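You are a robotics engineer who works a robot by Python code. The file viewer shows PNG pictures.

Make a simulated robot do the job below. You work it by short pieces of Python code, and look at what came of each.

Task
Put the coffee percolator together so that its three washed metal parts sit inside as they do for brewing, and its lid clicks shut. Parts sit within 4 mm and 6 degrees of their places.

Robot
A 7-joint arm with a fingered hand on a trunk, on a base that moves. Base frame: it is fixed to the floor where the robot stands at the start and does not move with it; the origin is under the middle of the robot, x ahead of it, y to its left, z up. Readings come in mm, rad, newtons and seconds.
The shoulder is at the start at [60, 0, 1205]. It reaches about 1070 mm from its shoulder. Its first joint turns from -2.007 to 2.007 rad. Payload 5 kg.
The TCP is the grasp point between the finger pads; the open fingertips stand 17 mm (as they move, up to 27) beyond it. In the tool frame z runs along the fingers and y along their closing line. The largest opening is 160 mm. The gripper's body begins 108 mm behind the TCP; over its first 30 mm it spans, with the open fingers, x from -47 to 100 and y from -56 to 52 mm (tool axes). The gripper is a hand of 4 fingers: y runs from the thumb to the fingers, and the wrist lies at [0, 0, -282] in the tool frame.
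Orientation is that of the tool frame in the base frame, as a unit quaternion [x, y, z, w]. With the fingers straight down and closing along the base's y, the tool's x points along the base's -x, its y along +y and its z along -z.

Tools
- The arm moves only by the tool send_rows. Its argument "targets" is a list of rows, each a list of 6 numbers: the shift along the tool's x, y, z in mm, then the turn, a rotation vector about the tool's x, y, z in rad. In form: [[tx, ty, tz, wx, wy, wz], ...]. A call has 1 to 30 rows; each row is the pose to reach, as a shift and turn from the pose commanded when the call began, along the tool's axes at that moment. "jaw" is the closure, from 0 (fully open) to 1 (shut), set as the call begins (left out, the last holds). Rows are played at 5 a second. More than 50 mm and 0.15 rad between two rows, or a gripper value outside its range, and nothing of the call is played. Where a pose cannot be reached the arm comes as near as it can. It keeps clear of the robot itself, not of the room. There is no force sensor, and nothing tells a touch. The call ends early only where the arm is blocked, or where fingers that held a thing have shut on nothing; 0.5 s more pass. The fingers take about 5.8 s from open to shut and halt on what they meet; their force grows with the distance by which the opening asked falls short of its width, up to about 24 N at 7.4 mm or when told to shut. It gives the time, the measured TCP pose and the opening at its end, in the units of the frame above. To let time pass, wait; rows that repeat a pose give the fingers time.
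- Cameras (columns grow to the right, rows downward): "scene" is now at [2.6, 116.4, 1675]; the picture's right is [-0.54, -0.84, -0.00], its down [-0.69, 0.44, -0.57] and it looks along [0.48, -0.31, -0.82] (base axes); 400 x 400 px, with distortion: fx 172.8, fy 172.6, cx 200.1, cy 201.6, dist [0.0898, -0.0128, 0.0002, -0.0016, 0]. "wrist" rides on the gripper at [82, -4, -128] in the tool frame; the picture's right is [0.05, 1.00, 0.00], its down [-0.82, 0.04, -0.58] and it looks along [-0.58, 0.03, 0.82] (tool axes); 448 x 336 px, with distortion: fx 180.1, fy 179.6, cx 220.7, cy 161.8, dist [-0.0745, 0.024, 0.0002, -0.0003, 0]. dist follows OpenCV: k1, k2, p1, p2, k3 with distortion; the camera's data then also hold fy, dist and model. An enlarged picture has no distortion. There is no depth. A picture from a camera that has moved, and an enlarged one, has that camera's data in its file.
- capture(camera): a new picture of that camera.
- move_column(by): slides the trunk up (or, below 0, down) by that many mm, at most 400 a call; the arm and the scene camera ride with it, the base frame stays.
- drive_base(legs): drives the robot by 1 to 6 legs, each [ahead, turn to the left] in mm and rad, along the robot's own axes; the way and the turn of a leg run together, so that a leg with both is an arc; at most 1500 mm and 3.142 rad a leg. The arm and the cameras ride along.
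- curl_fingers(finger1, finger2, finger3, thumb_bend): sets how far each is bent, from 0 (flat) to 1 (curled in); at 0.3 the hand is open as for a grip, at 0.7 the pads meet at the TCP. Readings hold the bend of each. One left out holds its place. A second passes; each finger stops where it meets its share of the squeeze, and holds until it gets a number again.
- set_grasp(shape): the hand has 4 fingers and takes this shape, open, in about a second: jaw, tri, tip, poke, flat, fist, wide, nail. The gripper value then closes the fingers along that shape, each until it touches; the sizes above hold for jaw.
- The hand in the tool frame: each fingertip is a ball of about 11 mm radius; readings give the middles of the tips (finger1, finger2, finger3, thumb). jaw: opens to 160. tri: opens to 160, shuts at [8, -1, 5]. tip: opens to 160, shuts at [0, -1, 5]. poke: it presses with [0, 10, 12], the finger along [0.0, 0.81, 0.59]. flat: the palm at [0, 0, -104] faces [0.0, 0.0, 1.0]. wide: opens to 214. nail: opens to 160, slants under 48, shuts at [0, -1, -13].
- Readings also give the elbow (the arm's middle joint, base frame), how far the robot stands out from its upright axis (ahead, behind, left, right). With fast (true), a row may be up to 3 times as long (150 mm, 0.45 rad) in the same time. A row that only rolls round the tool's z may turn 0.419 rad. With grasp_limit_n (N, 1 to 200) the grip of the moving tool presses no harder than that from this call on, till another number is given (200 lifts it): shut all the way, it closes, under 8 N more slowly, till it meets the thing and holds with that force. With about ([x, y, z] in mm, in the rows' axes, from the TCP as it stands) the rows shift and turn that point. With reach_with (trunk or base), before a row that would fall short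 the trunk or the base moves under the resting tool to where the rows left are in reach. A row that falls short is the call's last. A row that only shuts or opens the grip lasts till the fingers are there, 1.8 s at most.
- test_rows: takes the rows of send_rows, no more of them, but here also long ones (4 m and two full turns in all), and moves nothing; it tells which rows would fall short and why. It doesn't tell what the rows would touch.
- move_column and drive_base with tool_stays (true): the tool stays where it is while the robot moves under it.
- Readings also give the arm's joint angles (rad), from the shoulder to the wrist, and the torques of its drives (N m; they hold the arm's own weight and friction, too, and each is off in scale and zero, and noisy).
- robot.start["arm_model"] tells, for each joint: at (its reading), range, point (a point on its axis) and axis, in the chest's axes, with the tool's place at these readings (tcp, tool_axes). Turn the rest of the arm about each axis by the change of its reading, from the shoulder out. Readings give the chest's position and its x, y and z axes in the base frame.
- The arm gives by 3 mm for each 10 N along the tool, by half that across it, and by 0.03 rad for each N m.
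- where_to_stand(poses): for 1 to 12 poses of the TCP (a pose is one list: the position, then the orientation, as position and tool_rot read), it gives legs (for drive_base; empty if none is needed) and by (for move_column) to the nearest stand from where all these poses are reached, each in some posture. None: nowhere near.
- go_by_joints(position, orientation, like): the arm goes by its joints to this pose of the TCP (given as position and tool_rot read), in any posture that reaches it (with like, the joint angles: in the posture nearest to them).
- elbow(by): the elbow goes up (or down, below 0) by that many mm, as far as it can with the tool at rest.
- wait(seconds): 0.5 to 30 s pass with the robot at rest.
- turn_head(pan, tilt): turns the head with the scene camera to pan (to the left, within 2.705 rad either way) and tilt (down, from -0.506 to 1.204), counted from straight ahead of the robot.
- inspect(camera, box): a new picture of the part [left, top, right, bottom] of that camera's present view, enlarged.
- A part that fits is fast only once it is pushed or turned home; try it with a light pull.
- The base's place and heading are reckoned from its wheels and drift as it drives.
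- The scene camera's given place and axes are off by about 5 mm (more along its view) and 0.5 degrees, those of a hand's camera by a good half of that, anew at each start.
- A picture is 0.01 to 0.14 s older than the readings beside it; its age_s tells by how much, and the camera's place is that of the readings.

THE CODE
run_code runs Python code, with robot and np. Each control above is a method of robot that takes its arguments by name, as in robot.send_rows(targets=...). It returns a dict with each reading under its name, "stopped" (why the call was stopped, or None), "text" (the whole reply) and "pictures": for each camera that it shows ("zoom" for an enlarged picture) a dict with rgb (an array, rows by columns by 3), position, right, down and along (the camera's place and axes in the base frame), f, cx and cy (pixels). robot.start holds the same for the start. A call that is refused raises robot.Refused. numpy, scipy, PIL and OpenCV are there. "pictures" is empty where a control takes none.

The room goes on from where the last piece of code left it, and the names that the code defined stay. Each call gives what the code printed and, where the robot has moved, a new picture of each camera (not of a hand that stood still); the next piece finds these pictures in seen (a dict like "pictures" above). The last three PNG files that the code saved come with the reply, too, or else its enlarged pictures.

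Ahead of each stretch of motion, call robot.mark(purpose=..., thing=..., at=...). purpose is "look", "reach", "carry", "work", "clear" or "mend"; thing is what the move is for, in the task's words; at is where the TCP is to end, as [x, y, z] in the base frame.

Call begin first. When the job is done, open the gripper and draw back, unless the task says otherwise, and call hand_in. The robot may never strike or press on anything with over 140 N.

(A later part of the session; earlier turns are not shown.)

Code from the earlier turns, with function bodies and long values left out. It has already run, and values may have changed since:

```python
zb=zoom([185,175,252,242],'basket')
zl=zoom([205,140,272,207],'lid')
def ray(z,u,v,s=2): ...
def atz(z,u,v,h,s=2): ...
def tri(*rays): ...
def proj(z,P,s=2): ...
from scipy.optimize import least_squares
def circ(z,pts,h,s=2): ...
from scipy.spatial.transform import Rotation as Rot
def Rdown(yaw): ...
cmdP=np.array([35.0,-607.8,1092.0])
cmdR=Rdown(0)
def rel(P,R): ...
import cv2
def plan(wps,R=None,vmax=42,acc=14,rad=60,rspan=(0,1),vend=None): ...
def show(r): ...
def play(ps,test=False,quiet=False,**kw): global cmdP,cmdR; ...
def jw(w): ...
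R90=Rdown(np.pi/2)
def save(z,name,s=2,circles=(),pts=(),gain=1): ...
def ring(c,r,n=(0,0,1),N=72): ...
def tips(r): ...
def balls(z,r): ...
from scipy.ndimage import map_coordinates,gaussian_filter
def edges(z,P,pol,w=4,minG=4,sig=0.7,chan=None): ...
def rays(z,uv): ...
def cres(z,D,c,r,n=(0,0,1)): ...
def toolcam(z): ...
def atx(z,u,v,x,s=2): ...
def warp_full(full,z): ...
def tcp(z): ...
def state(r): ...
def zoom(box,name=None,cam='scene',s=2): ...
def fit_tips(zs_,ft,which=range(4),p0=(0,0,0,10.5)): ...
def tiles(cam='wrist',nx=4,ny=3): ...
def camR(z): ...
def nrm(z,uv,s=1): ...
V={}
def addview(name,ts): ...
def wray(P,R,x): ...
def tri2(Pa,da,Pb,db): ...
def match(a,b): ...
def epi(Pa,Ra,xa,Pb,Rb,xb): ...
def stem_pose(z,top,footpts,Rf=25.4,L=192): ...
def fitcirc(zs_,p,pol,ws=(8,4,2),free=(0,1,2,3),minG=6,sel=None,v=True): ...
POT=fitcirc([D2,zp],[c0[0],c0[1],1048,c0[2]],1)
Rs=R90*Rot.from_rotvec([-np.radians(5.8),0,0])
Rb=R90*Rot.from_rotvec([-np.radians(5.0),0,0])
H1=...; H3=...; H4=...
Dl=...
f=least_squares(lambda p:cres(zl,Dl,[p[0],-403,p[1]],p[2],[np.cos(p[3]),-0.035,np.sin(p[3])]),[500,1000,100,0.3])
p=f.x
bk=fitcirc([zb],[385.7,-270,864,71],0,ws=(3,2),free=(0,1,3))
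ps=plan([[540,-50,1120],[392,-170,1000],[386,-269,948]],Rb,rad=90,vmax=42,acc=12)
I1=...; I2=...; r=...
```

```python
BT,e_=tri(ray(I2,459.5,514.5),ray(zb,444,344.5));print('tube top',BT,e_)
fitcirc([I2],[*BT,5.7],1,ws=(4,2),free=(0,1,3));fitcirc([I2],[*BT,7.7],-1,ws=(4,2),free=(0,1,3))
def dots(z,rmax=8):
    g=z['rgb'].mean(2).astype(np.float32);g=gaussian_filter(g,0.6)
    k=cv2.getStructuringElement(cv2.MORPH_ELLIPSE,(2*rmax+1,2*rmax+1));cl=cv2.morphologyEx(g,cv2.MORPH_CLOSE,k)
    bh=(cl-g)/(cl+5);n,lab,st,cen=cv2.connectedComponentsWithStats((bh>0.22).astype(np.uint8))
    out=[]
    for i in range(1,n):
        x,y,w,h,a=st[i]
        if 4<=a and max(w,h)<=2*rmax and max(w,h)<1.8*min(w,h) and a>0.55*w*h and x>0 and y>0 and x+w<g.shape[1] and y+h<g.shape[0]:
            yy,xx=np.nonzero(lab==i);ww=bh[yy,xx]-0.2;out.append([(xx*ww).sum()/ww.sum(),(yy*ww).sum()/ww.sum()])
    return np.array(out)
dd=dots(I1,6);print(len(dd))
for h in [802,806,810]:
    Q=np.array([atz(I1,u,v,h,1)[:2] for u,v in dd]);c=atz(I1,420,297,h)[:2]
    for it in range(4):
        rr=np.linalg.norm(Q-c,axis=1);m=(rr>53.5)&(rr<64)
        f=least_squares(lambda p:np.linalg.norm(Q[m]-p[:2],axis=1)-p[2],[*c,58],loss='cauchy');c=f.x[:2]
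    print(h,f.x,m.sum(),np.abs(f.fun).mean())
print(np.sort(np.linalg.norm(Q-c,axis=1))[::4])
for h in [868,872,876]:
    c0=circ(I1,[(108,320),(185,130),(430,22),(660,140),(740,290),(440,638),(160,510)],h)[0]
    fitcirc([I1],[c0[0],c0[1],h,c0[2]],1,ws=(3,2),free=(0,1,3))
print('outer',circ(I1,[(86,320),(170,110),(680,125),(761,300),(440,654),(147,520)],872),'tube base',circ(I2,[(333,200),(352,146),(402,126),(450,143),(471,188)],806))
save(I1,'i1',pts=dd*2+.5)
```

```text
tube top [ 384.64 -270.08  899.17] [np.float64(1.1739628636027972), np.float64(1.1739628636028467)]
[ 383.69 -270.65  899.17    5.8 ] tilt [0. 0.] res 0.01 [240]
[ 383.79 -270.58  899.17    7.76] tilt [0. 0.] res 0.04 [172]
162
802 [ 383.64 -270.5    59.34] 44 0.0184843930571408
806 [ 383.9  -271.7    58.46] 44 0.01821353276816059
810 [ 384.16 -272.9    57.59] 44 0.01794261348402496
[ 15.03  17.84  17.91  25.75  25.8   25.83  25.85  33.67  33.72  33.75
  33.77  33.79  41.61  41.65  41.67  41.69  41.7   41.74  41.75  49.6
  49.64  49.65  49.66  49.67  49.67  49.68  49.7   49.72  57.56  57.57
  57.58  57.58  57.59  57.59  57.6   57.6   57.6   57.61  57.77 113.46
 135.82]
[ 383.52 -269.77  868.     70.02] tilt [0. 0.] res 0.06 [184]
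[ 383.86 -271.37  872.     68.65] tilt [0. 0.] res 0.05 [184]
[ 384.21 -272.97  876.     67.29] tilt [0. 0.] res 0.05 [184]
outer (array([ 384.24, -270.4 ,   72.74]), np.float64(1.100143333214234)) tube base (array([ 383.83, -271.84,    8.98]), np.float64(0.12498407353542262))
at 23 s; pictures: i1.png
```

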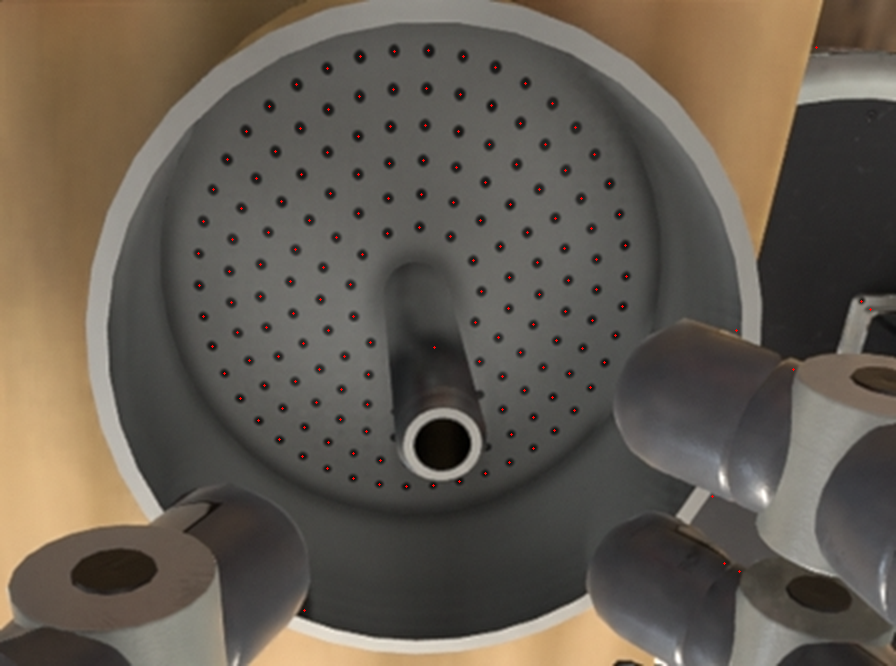

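```python
Q=np.array([atz(I1,u,v,808.1,1) for u,v in dd])-[384.04,-272.33,808.1]
rr=np.linalg.norm(Q,axis=1);BD=Q[(np.abs((rr-18+4)%8-4)<0.5)&(rr<60)];print(len(BD))
from scipy.spatial import cKDTree
def fit_dots(z,M,c,R,rmax=6,gates=(3.5,2.5,1.5,1.0),v=True):
    d=dots(z,rmax);D=rays(z,d);o=np.array(z['position']);c=np.array(c,float);tr=cKDTree(M[:,:2])
    def loc(c,R,D):
        oo=R.inv().apply(o-c);dd_=R.inv().apply(D);return (oo+dd_*(-oo[2]/dd_[:,2])[:,None])[:,:2]
    for g in gates:
        di,ix=tr.query(loc(c,R,D));m=di<g
        f=least_squares(lambda p:(loc(c+p[:3],Rot.from_rotvec(p[3:]/100)*R,D[m])-M[ix[m],:2]).ravel(),np.zeros(6),loss='soft_l1',f_scale=g/3)
        c=c+f.x[:3];R=Rot.from_rotvec(f.x[3:]/100)*R
    if v: print('dots',m.sum(),'of',len(d),'res %.3f'%np.abs(f.fun).mean(),'c',c,'tilt',np.degrees(R.apply([0,0,1])[:2]))
    return c,R
r=play(plan([[384.3,-271.9,894.5]],Rb,vmax=20,acc=9));P,R=state(r)
J1=zoom([140,55,290,175],'i1',cam='wrist')
cB,RB_=fit_dots(J1,BD,[384.04,-272.33,808.1],Rot.identity(),7)
print('tube top in tool',R.inv().apply(cB+RB_.apply([0,0,94.6])-P),R.inv().apply(cB+[0,0,94.6]-P),'grip',R.inv().apply(cB+[0,0,80]-P))
```

```text
152
cmd [ 384.3 -271.9  894.5]
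  stopped None
  t 24.4
  position [385.4, -274.4, 894.0]
  tool_rot [-0.706, 0.707, 0.03, -0.03]
  gripper_width 44.1
  fingertips [[30.1, 31.5, 6.2], [-0.4, 32.1, 6.7], [-29.4, 31.8, 5.7], [-0.1, -34.5, 4.2]]
  joint angles [0.473, 0.569, -0.216, 2.142, -0.021, 0.593, 2.213]
  joint torques [0.46, -23.87, -2.02, -5.7, -0.06, 0.11, -0.07]
  elbow [271.5, -115.6, 1508.2]
  chest position [-0.4, -0.8, 1205.8]
tcp(cam) [ 384.42 -273.41  892.65] err [ 0.12 -1.51 -1.85] rot err mrad [ 0.76 -3.23  0.58]
dots 137 of 152 res 0.018 c [ 385.02 -272.29  807.32] tilt [-0.17 -0.12]
tube top in tool [-0.93  0.46 -9.26] [-1.12  0.18 -9.29] grip [-1.11 -1.04  5.26]
at 24 s; pictures: scene, wrist, i1.png
```

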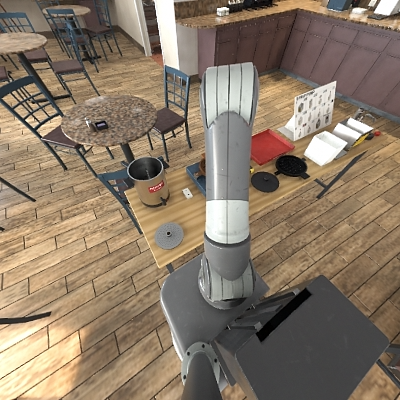

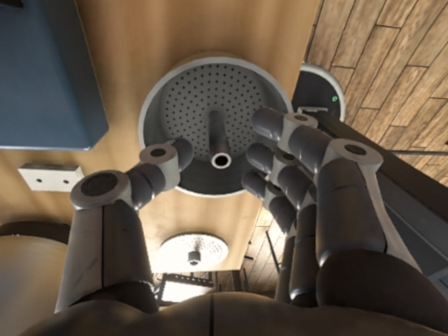

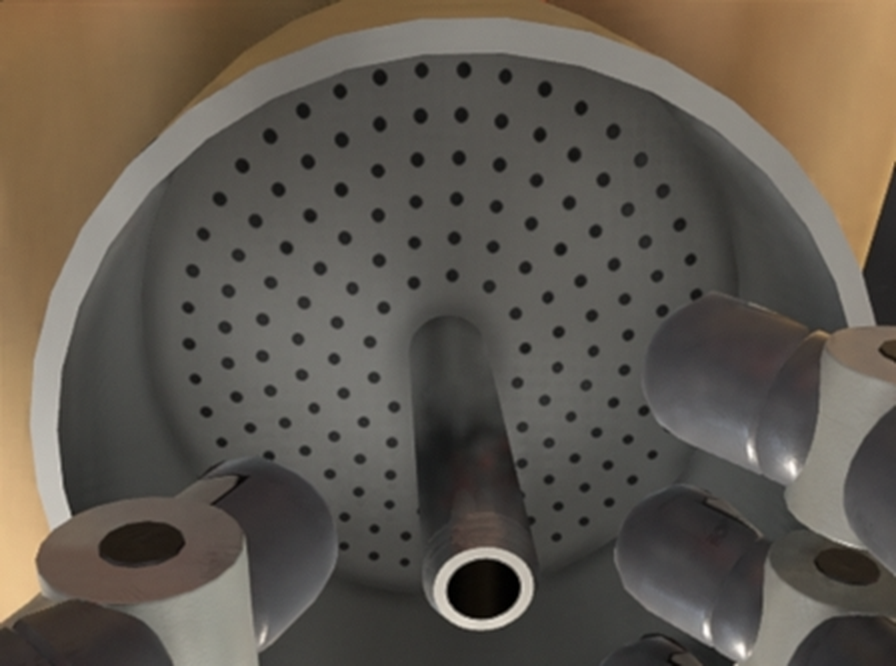

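```python
r=play([(cmdP,cmdR)]*2,jaw=1.0,grasp_limit_n=16);P,R=state(r)
J2=zoom([140,55,290,175],None,cam='wrist')
cB,RB_=fit_dots(J2,BD,cB,RB_,7)
cT,RT=R.inv().apply(cB-P),R.inv()*RB_
def track_basket(name=None):
    global cT,RT
    z_=zoom([140,55,290,175],name,cam='wrist');P,R=tcp(z_)
    c,Rr=fit_dots(z_,BD,P+R.apply(cT),R*RT,7)
    cT,RT=R.inv().apply(c-P),R.inv()*Rr
    print(' in tool: floor',cT,'grip',cT+RT.apply([0,0,80]));return c,Rr
if 8<r['fingertips'][1][1]-r['fingertips'][3][1]-23<20:
    robot.mark(purpose='carry',thing='coffee basket',at=[702,-1,1020])
    r=play(plan([cmdP+[0,0,24]],vmax=12,acc=6));state(r)
    track_basket('i1')
```

```text
cmd [ 384.3 -271.9  894.5]
  stopped None
  t 27.7
  position [385.7, -274.4, 894.0]
  tool_rot [0.707, -0.706, -0.029, 0.03]
  gripper_width 6.7
  fingertips [[30.3, -0.5, 3.3], [-0.2, 19.8, 5.9], [-30.1, -1.7, 3.8], [-0.5, -14.2, 2.1]]
  joint angles [0.471, 0.569, -0.216, 2.14, -0.021, 0.595, 2.213]
  joint torques [-0.02, -24.26, -2.27, -5.57, -0.13, 0.24, -0.04]
  elbow [271.5, -115.6, 1508.2]
  chest position [-0.2, -1.0, 1205.8]
tcp(cam) [ 384.7  -273.33  892.65] err [ 0.4  -1.43 -1.85] rot err mrad [ 0.64 -2.52  1.03]
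dots 101 of 109 res 0.024 c [ 382.82 -270.98  808.02] tilt [-0.85 -0.15]
cmd [ 384.3 -271.9  918.5]
  stopped None
  t 28.8
  position [385.0, -272.8, 919.9]
  tool_rot [-0.706, 0.707, 0.028, -0.03]
  gripper_width 4.1
  fingertips [[30.5, -2.2, 2.2], [0.5, 20.4, 8.2], [-30.0, -2.0, 3.0], [-0.5, -14.2, 2.1]]
  joint angles [0.454, 0.511, -0.239, 2.147, -0.047, 0.653, 2.204]
  joint torques [0.47, -23.6, -1.66, -6.48, -0.24, 0.26, -0.03]
  elbow [255.1, -104.5, 1521.5]
  chest position [-0.2, -1.0, 1205.8]
tcp(cam) [ 384.31 -273.62  917.97] err [ 0.01 -1.72 -0.53] rot err mrad [-1.72 -1.85 -0.14]
dots 19 of 115 res 0.410 c [ 383.32 -271.97  833.38] tilt [ 1.24 -0.18]
 in tool: floor [-1.79 -6.23 84.36] grip [-1.4  -1.14  4.53]
at 29 s; pictures: scene, wrist, i1.png
```

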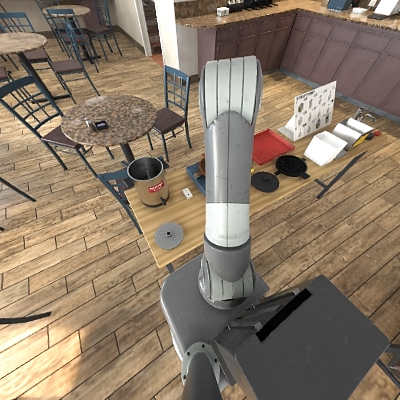

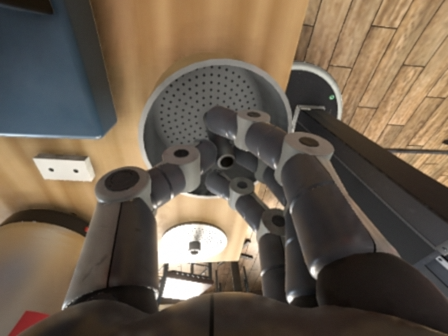

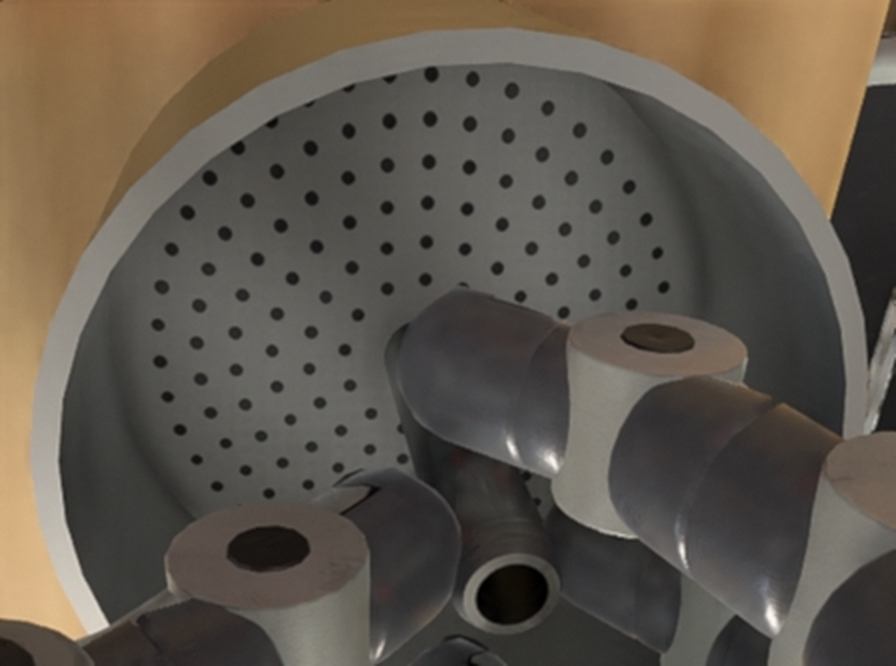

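```python
def search_dots(z,M,c0,R0,piv,rmax=7,tilts=np.arange(-8,8.1,1.5),sh=(-3,0,3)):
    d=dots(z,rmax);D=rays(z,d);o=np.array(z['position']);tr=cKDTree(M[:,:2]);g=c0+R0.apply([0,0,piv]);C=[]
    for a in tilts:
      for b in tilts:
        for w in (-3,0,3):
          R=Rot.from_rotvec(np.radians([a,b,w]))*R0;dd_=R.inv().apply(D);dd_=dd_/dd_[:,2:]
          for sx in sh:
           for sy in sh:
            c=g+[sx,sy,0]-R.apply([0,0,piv]);oo=R.inv().apply(o-c)
            di,_=tr.query((oo-dd_*oo[2])[:,:2]);C.append((np.minimum(di,3).mean(),c,R))
    C.sort(key=lambda x:x[0]);best=None
    for s_,c,R in C[:6]:
        c,R=fit_dots(z,M,c,R,rmax,v=False);dd_=R.inv().apply(D);dd_=dd_/dd_[:,2:];oo=R.inv().apply(o-c)
        s_=np.minimum(tr.query((oo-dd_*oo[2])[:,:2])[0],1).mean()
        if best is None or s_<best[0]: best=(s_,c,R)
    return fit_dots(z,M,best[1],best[2],rmax)
def track_basket(name=None):
    global cT,RT,ZB
    ZB=z_=zoom([140,55,290,175],name,cam='wrist');P,R=tcp(z_)
    c,Rr=search_dots(z_,BD,P+R.apply(cT),R*RT,80)
    cT,RT=R.inv().apply(c-P),R.inv()*Rr
    print(' in tool: floor',cT,'grip',cT+RT.apply([0,0,80]),'axis deg',np.degrees(RT.apply([0,0,-1])[:2]))
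    n=Rr.apply([0,0,1])
    if name: save(z_,name,circles=[ring(c+66.3*n,67.8,n),ring(c+94.6*n,5.7,n,24)])
    return c,Rr
c,Rr=track_basket('i1')
```

```text
dots 101 of 113 res 0.041 c [ 390.44 -271.8   832.89] tilt [-6.3   0.25]
 in tool: floor [ -1.97 -13.37  84.24] grip [-2.19  2.18  5.76] axis deg [  0.16 -11.14]
at 29 s; pictures: i1.png
```

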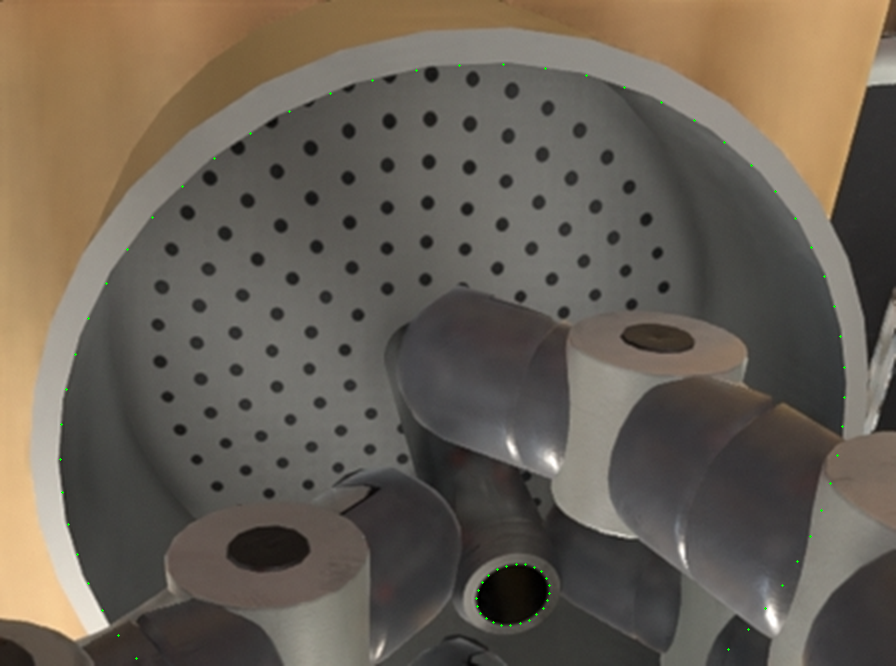

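```python
Rb2=R90*Rot.from_rotvec([-np.radians(11.0),0,0])
tgt=np.array([702.4,-0.8,1072])-Rb2.apply(cT);print(tgt)
ps=plan([[386,-225,1050],[430,-140,1166],tgt],Rb2,rad=80,vmax=34,acc=7,rspan=(0.15,0.85))
for p_,R_ in ps:
    q=p_+R_.apply(cT);print(q,'%.0f'%np.hypot(q[0]-702,q[1]))
if play(ps,test=True):
    r=play(ps);state(r)
    c,Rr=track_basket('i1')
    K4=zoom([110,20,320,175],'e2',cam='wrist')
    K3=zoom([108,128,178,198],'e3')
```

```text
[ 705.35   -2.77 1157.24]
[ 390.36 -267.58  840.01] 411
[ 390.53 -262.88  853.19] 408
[ 390.79 -255.83  872.96] 403
[ 391.23 -246.34  899.29] 397
[ 392.87 -233.49  930.66] 387
[ 396.23 -218.86  961.  ] 376
[ 401.74 -202.45  990.04] 362
[ 409.44 -184.34 1017.49] 346
[ 420.71 -164.77 1042.42] 326
[ 438.78 -144.55 1061.99] 300
[ 463.06 -125.17 1074.03] 270
[ 491.19 -107.94 1078.38] 237
[ 520.77  -92.62 1077.81] 204
[ 550.43  -77.46 1076.85] 170
[ 580.1   -62.31 1075.9 ] 137
[ 609.76  -47.16 1074.95] 104
[ 639.8   -32.   1073.99] 70
[ 664.84  -19.52 1073.2 ] 42
[ 683.62  -10.16 1072.6 ] 21
[ 696.14   -3.92 1072.2 ] 7
[ 702.4   -0.8 1072. ] 1
21 every row is in reach
fingertips at the last pose, as now bent (base frame): [[707.0, -32.0, 1154.0], [685.0, -2.0, 1153.0], [707.0, 28.0, 1154.0], [720.0, -2.0, 1152.0]]
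cmd [ 705.35   -2.77 1157.24]
  stopped None
  t 33.4
  position [706.9, -0.2, 1158.3]
  tool_rot [-0.703, 0.705, 0.067, -0.068]
  gripper_width 1.9
  fingertips [[29.6, -2.6, 3.7], [-0.7, 19.8, 7.0], [-30.1, -3.2, 3.3], [0.1, -16.7, 3.6]]
  joint angles [-0.038, 0.798, -0.084, 0.908, -0.606, 1.993, 2.457]
  joint torques [-0.31, -36.24, -0.83, -10.26, 0.01, 0.29, -0.01]
  elbow [363.0, 7.6, 1445.0]
  chest position [-0.3, 0.3, 1204.7]
tcp(cam) [ 705.37   -1.53 1155.87] err [ 0.03  1.24 -1.37] rot err mrad [-3.04  0.08 -1.63]
dots 101 of 135 res 0.028 c [ 697.87    0.43 1070.01] tilt [3.49 0.16]
 in tool: floor [-2.21 -9.02 85.71] grip [-2.2   1.44  6.4 ] axis deg [-0.01 -7.49]
at 33 s; pictures: scene, wrist, i1.png, e2.png, e3.png
```

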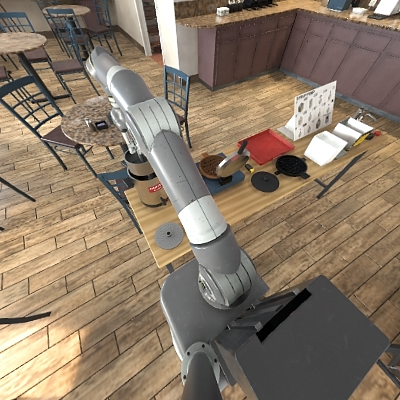

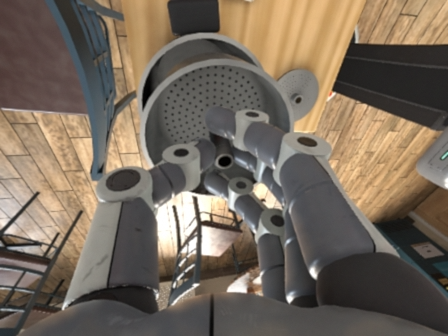

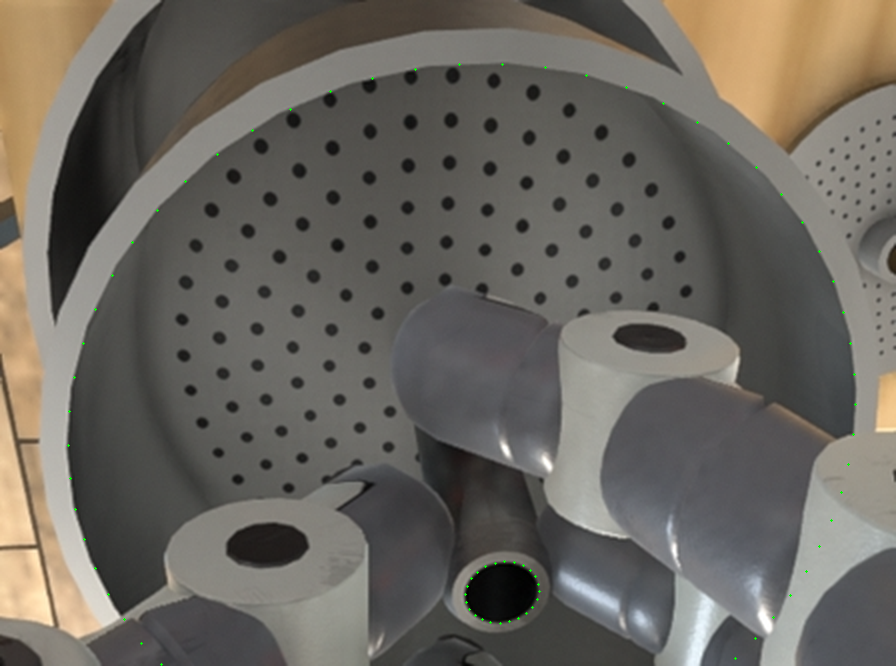

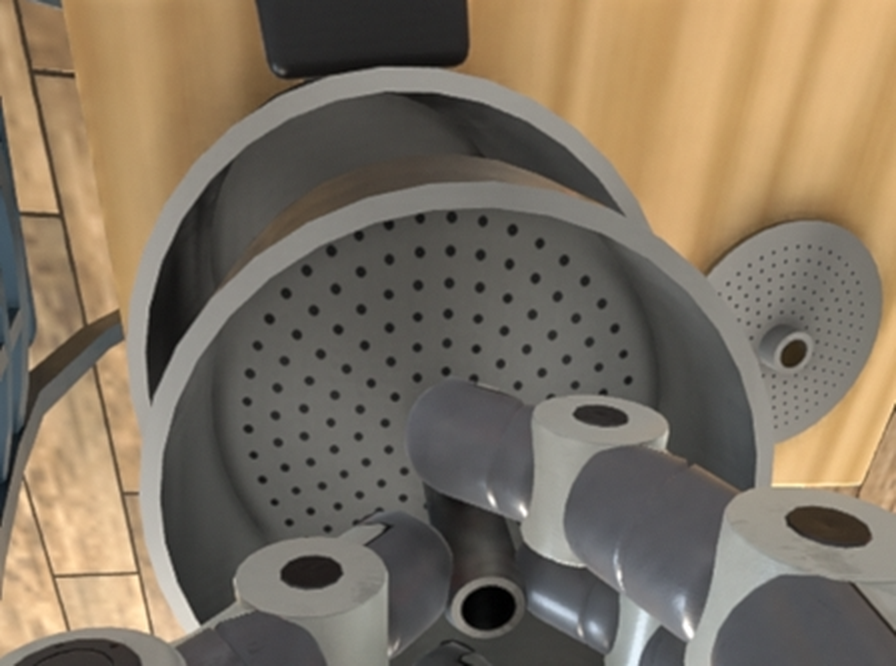

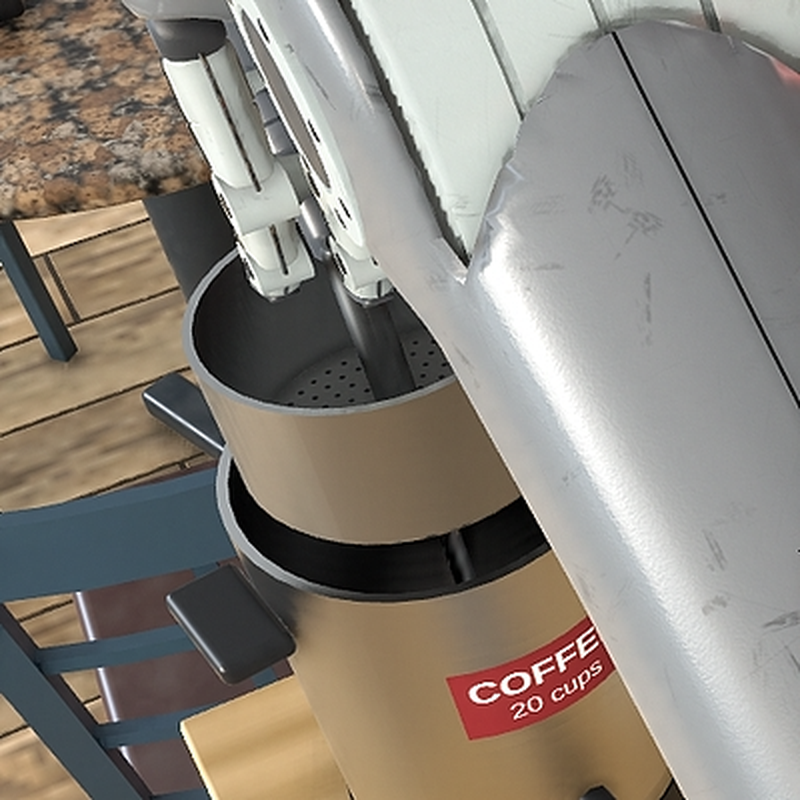

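```python
def potrim(z,vmax=None,name=None):
    sel=(lambda i,e:e[:,1]<vmax) if vmax else None
    a=fitcirc([z],[702.25,-0.7,1048,83.35],1,ws=(6,3,2),free=(0,1),sel=sel,minG=8)
    b=fitcirc([z],a,1,ws=(3,2),free=(0,1,2),sel=sel,minG=8)
    if name: save(z,name,circles=[ring(b[:3],b[3])])
    return b
pe=potrim(K4,190)
P,R=tcp(K4)
Rb2=R90*Rot.from_rotvec([-np.radians(7.4),0,0])
want=np.array([pe[0]+0.2,pe[1]-0.25,1049.0])
tgt=want-Rb2.apply(cT)-(P-cmdP)*np.array([1,0.6,0.7]);print(tgt)
r=play(plan([tgt],Rb2,vmax=8,acc=3));state(r)
c,Rr=track_basket('i1')
K4=zoom([110,20,320,175],None,cam='wrist');pe=potrim(K4,200,'e2')
K3=zoom([108,128,178,198],None);ps_=fitcirc([K3],POT,1,ws=(3,2),free=(0,1))
n=Rr.apply([0,0,1]);bs=fitcirc([K3],[*(c+66.3*n),67.8,n[0],n[1]],1,ws=(4,2),free=(0,1));print('basket rim wrist',c+66.3*n)
save(K3,'e3',circles=[ring(c+66.3*n,67.8,n),ring(c-4*n,71.8,n)])
```

```text
[ 702.33   -0.4  1048.     83.35] tilt [0. 0.] res 0.11 [89]
[ 702.34   -0.48 1046.44   83.35] tilt [0. 0.] res 0.06 [89]
[ 704.61   -3.68 1136.12]
cmd [ 704.61   -3.68 1136.12]
  stopped None
  t 34.6
  position [705.4, -3.3, 1136.3]
  tool_rot [-0.705, 0.706, 0.045, -0.047]
  gripper_width 1.9
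  fingertips [[29.6, -2.6, 3.7], [-0.7, 19.8, 7.0], [-30.1, -3.2, 3.3], [0.1, -16.7, 3.6]]
  joint angles [-0.037, 0.738, -0.073, 1.058, -0.511, 1.782, 2.562]
  joint torques [-0.09, -35.49, -1.14, -10.73, -0.1, 0.25, -0.05]
  elbow [348.8, 8.2, 1467.5]
  chest position [-0.3, 0.2, 1204.7]
tcp(cam) [ 704.4    -2.68 1135.13] err [-0.21  1.   -0.99] rot err mrad [-4.12  4.01 -1.91]
dots 100 of 126 res 0.024 c [ 701.49   -0.63 1048.98] tilt [0.42 0.17]
 in tool: floor [-2.4  -8.55 85.77] grip [-2.3   1.49  6.4 ] axis deg [-0.07 -7.19]
[ 702.13    0.17 1048.     83.35] tilt [0. 0.] res 0.08 [90]
[ 702.13    0.14 1047.51   83.35] tilt [0. 0.] res 0.09 [91]
[ 701.83   -0.46 1046.31   83.35] tilt [0. 0.] res 0.19 [115]
[ 697.44    0.43 1115.27   67.8 ] tilt [0.42 0.17] res 0.11 [124]
basket rim wrist [ 701.97   -0.44 1115.27]
at 35 s; pictures: scene, wrist, i1.png, e2.png, e3.png
```

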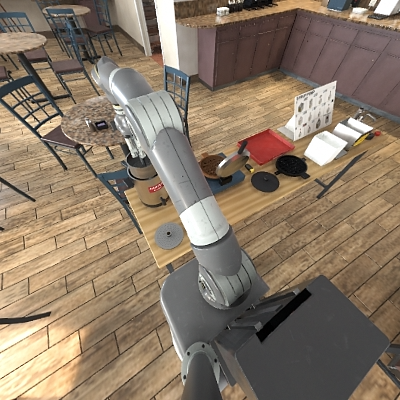

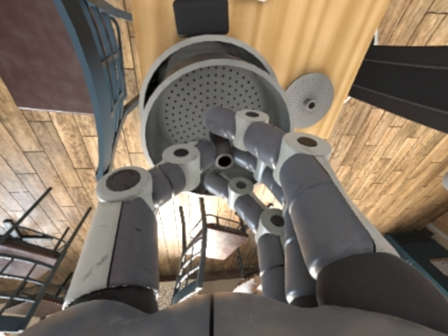

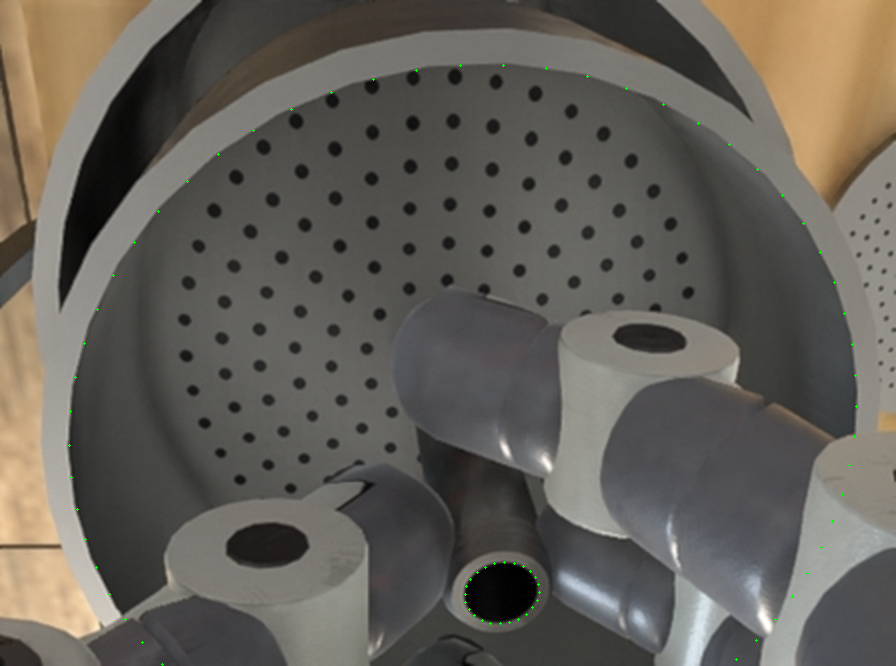

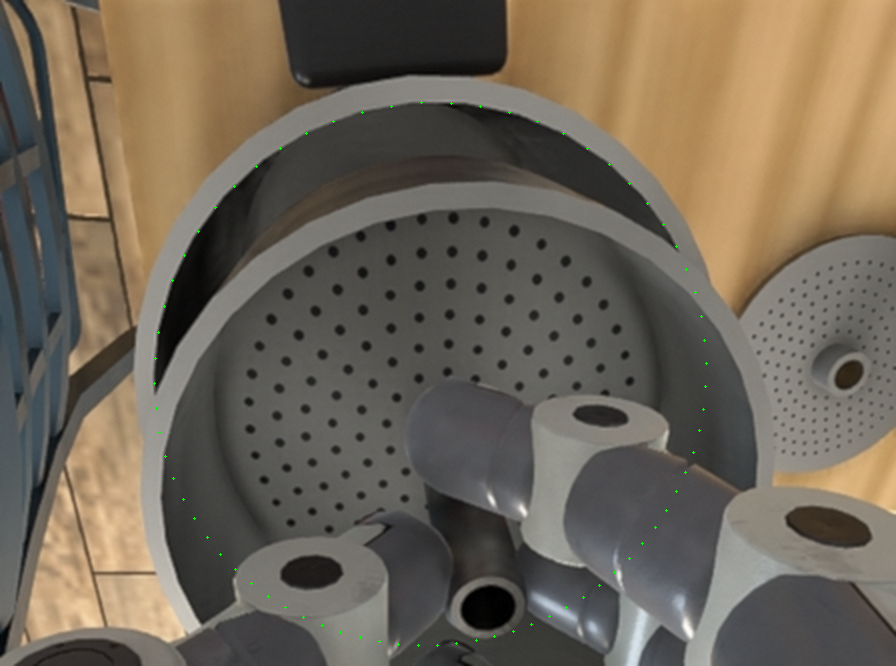

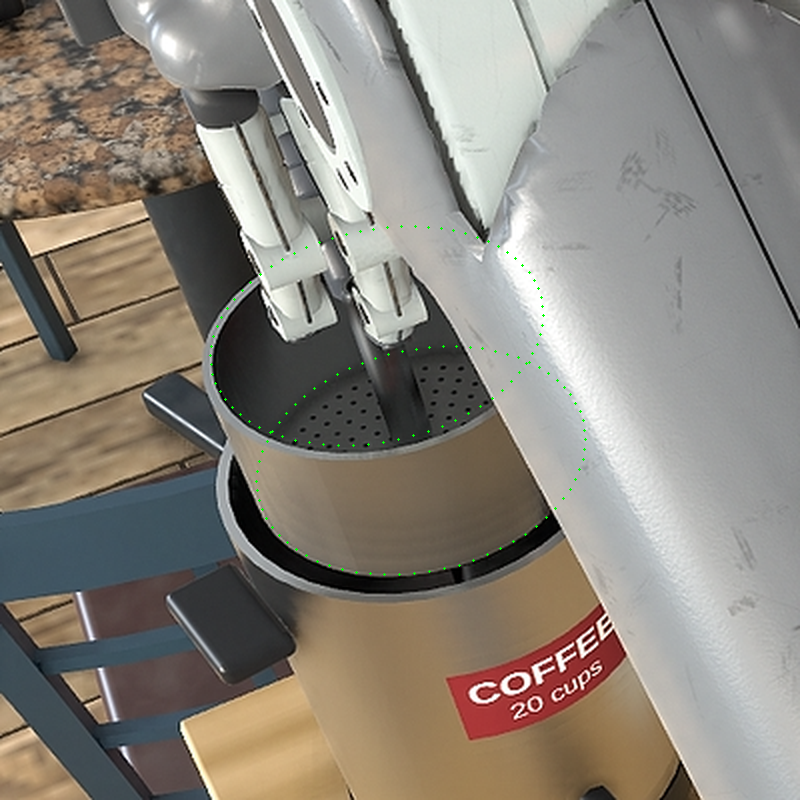

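```python
b=cmdP+[0.8,0.1,0]
r=play([(b+[0,0,-dz],Rb2) for dz in (2,5,8,11,14)]);state(r)
c,Rr=track_basket('i1')
K4=zoom([110,20,320,175],None,cam='wrist');pe=potrim(K4,200)
```

```text
cmd [ 705.41   -3.58 1122.12]
  stopped None
  t 35.9
  position [704.7, -3.0, 1121.8]
  tool_rot [-0.704, 0.707, 0.045, -0.047]
  gripper_width 1.9
  fingertips [[29.6, -2.6, 3.7], [-0.7, 19.8, 7.0], [-30.1, -3.2, 3.3], [0.1, -16.7, 3.6]]
  joint angles [-0.035, 0.747, -0.073, 1.079, -0.492, 1.744, 2.58]
  joint torques [0.09, -35.15, -0.72, -10.6, -0.02, 0.2, 0.02]
  elbow [351.3, 7.8, 1461.7]
  chest position [-0.3, 0.3, 1204.7]
tcp(cam) [ 704.95   -4.22 1121.3 ] err [-0.46 -0.64 -0.81] rot err mrad [-2.24  5.04 -2.92]
dots 99 of 130 res 0.019 c [ 702.13   -2.26 1035.13] tilt [0.38 0.24]
 in tool: floor [-2.14 -8.73 85.77] grip [-2.3   1.45  6.43] axis deg [ 0.11 -7.29]
[ 702.2    -0.82 1048.     83.35] tilt [0. 0.] res 0.08 [91]
[ 702.2    -0.87 1047.32   83.35] tilt [0. 0.] res 0.06 [91]
at 36 s; pictures: scene, wrist, i1.png
```

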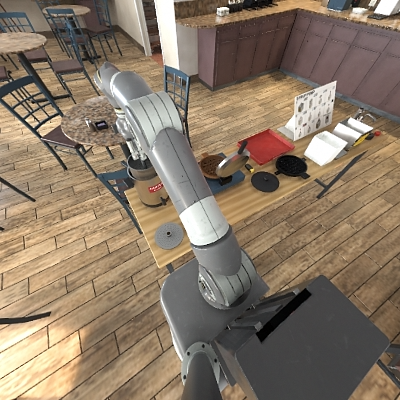

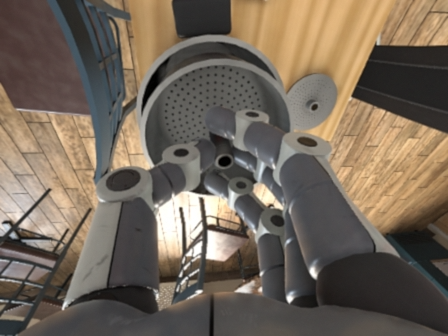

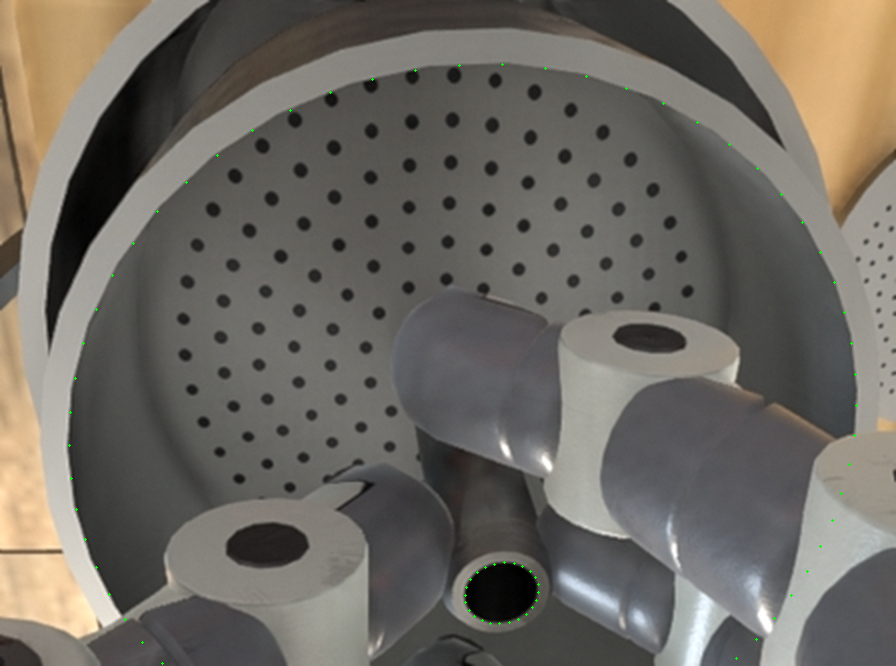

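```python
r=play(plan([cmdP+[-0.4,0.4,-98]],Rb2,vmax=12,acc=4));state(r)
c,Rr=track_basket('i1')
K4=zoom([80,15,360,240],None,cam='wrist');pe=potrim(K4,220,'e2')
```

```text
cmd [ 705.01   -3.18 1024.12]
  stopped None
  t 38.3
  position [706.7, -3.0, 1025.8]
  tool_rot [-0.705, 0.706, 0.045, -0.047]
  gripper_width 1.1
  fingertips [[29.6, -4.1, 3.5], [0.5, 17.8, 7.4], [-30.2, -4.2, 2.4], [0.1, -16.7, 3.6]]
  joint angles [-0.021, 0.826, -0.04, 1.192, -0.405, 1.489, 2.693]
  joint torques [0.6, -35.27, -0.77, -9.66, 0.04, 0.25, -0.03]
  elbow [371.4, 5.0, 1437.7]
  chest position [-0.5, 0.4, 1205.0]
tcp(cam) [ 705.64   -3.36 1024.53] err [ 0.63 -0.18  0.42] rot err mrad [-2.32  2.01 -1.73]
dots 101 of 124 res 0.024 c [702.29  -1.74 938.57] tilt [0.94 0.55]
 in tool: floor [-1.81 -7.93 85.66] grip [-2.4   1.24  6.19] axis deg [ 0.42 -6.56]
[ 702.04   -0.83 1048.     83.35] tilt [0. 0.] res 0.13 [109]
[ 702.34   -0.71 1048.78   83.35] tilt [0. 0.] res 0.07 [111]
at 38 s; pictures: scene, wrist, i1.png, e2.png
```

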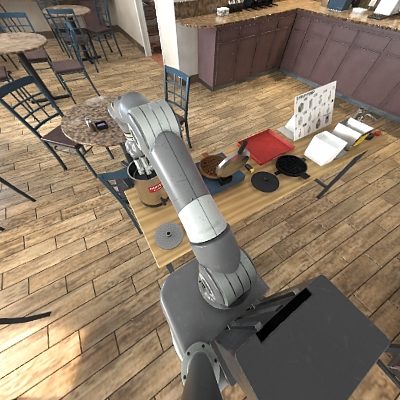

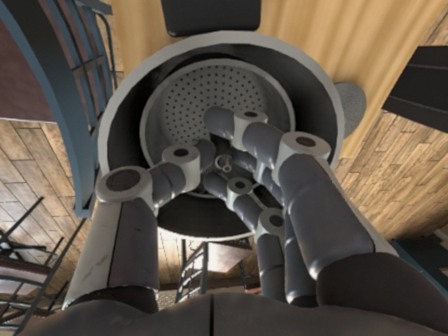

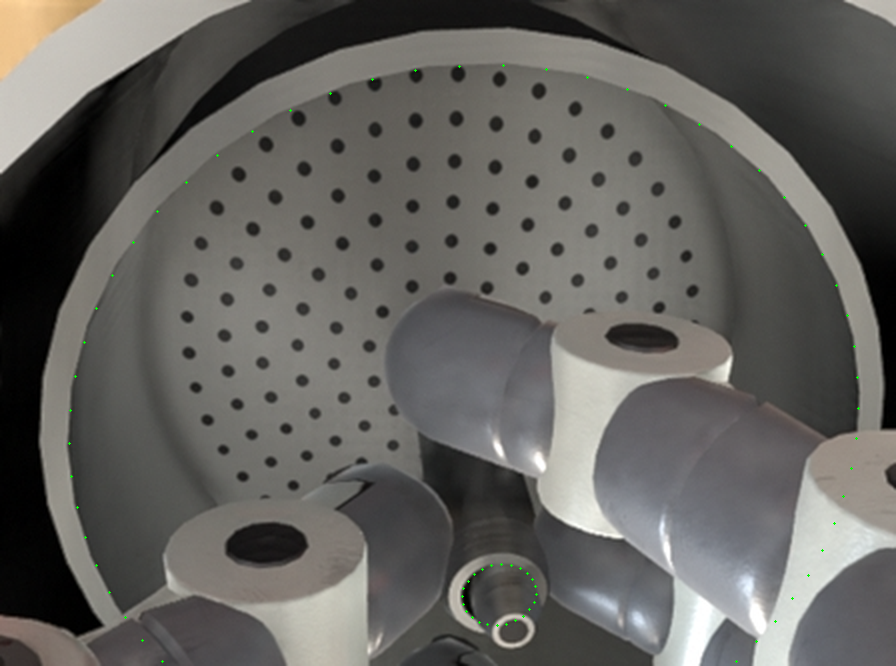

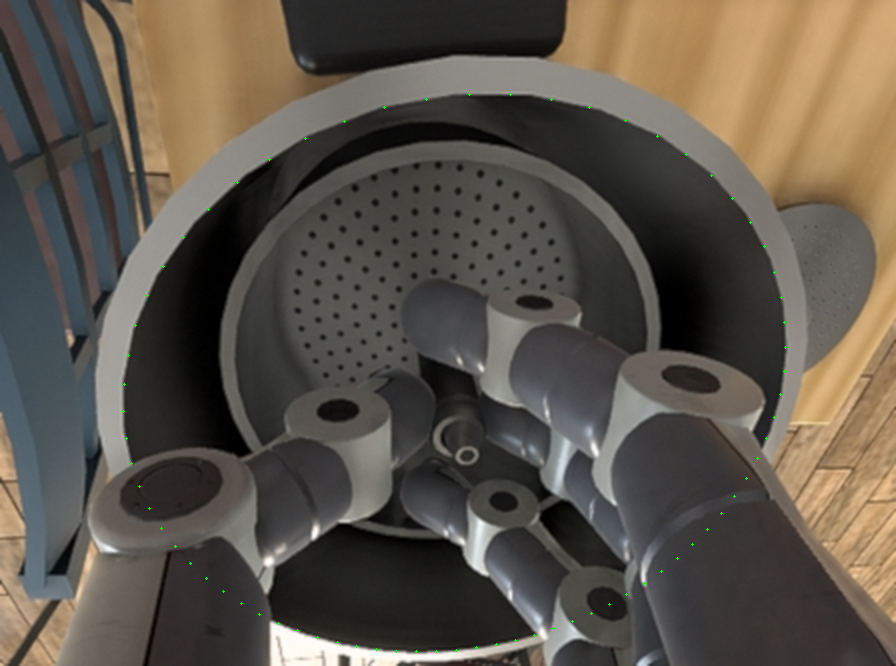

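```python
b=cmdP+[-1.0,0,0]
r=play([(b+[0,0,-dz],Rb2) for dz in (2.5,5,7)]);state(r)
c,Rr=track_basket('i1')
K4=zoom([80,15,360,240],None,cam='wrist');pe=potrim(K4,220)
```

```text
cmd [ 704.01   -3.18 1017.12]
  stopped None
  t 39.3
  position [705.1, -3.5, 1022.3]
  tool_rot [-0.704, 0.707, 0.043, -0.045]
  gripper_width 2.0
  fingertips [[29.6, -4.1, 3.5], [-0.8, 18.5, 6.3], [-30.2, -4.2, 2.4], [0.2, -14.0, 2.9]]
  joint angles [-0.021, 0.826, -0.042, 1.201, -0.398, 1.475, 2.698]
  joint torques [-0.62, -30.24, 0.26, -7.47, 0.22, 0.02, 0.01]
  elbow [371.4, 5.0, 1437.7]
  chest position [0.1, -0.3, 1204.4]
tcp(cam) [ 704.34   -4.69 1022.11] err [ 0.33 -1.51  4.99] rot err mrad [-1.88 -0.85 -2.24]
dots 99 of 114 res 0.030 c [701.84  -2.62 938.71] tilt [0.12 0.51]
 in tool: floor [-2.23 -8.19 83.03] grip [-2.79  1.89  3.67] axis deg [ 0.4  -7.22]
[ 701.16   -1.97 1048.     83.35] tilt [0. 0.] res 0.18 [95]
[ 701.8    -1.84 1049.33   83.35] tilt [0. 0.] res 0.07 [108]
at 39 s; pictures: scene, wrist, i1.png
```

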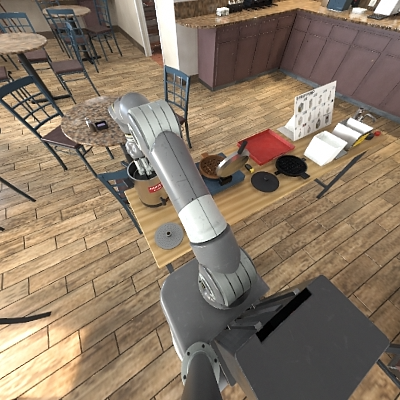

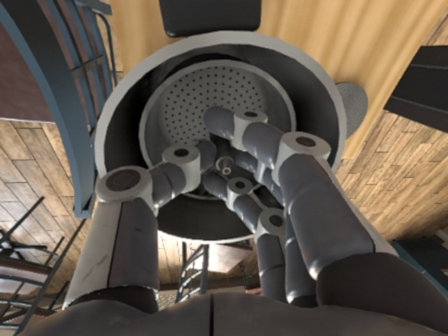

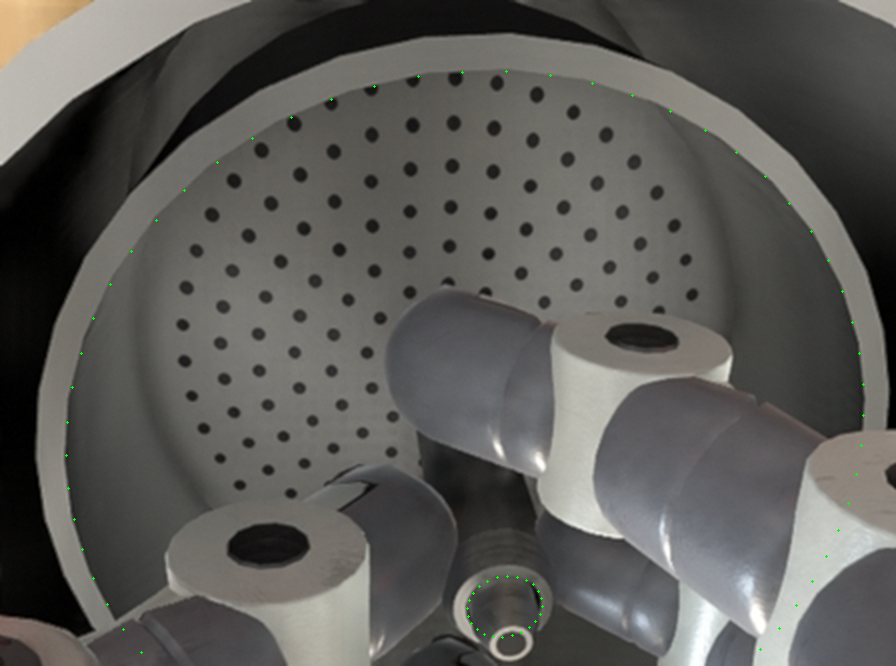

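```python
for h in [930,933,936]: fitcirc([H1],[*atz(H1,424,256,h),12],-1,ws=(4,2),free=(0,1,3))
robot.mark(purpose='clear',thing='coffee basket',at=[702,-2,1095])
r=play([(np.array([704.0,-2.6,1022]),Rb2)]*4,jaw=jw(42),quiet=True);print(r['fingertips'])
Rp=R90*Rot.from_rotvec([-np.radians(5.0),0,0])
if r['fingertips'][1][1]-r['fingertips'][3][1]>52:
    r=play(plan([[703,-2,1090]],Rp,vmax=30,acc=9),jaw=jw(54));state(r)
    L1=zoom([150,55,280,160],'e1',cam='wrist')
    L2=zoom([178,95,254,152],None,cam='wrist')
    L4=zoom([100,20,330,200],None,cam='wrist');pe=potrim(L4,None,'e2')
    L3=zoom([115,140,182,207],'e3')
    cL,RL=search_dots(L1,BD,c,Rr,80,6,tilts=[-1,0,1])
```

```text
[702.49  -1.05 930.    12.26] tilt [0. 0.] res 0.02 [201]
[702.62  -1.79 933.    12.15] tilt [0. 0.] res 0.02 [201]
[702.75  -2.53 936.    12.04] tilt [0. 0.] res 0.02 [201]
[[30.3, 26.6, 6.6], [-0.5, 35.6, 6.8], [-30.2, 26.7, 5.1], [0.2, -33.8, 4.0]]
cmd [ 703.   -2. 1090.]
  stopped None
  t 41.9
  position [704.1, -1.2, 1089.6]
  tool_rot [-0.705, 0.708, 0.031, -0.032]
  gripper_width 53.0
  fingertips [[30.4, 36.9, 6.9], [0.2, 37.7, 6.6], [-30.2, 37.5, 6.5], [-0.6, -38.9, 3.9]]
  joint angles [-0.037, 0.726, -0.061, 1.201, -0.419, 1.555, 2.663]
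  joint torques [-0.2, -33.01, -1.25, -10.42, -0.14, 0.34, -0.05]
  elbow [343.0, 9.5, 1468.3]
  chest position [-0.9, 0.2, 1205.9]
tcp(cam) [ 703.     -2.27 1088.08] err [-0.   -0.27 -1.92] rot err mrad [-2.31  2.35 -1.65]
[ 702.26   -2.12 1048.     83.35] tilt [0. 0.] res 0.08 [168]
[ 702.27   -2.1  1047.93   83.35] tilt [0. 0.] res 0.08 [169]
dots 152 of 171 res 0.014 c [702.11  -3.25 937.88] tilt [-0.15 -0.04]
at 42 s; pictures: scene, wrist, e1.png, e2.png, e3.png
```

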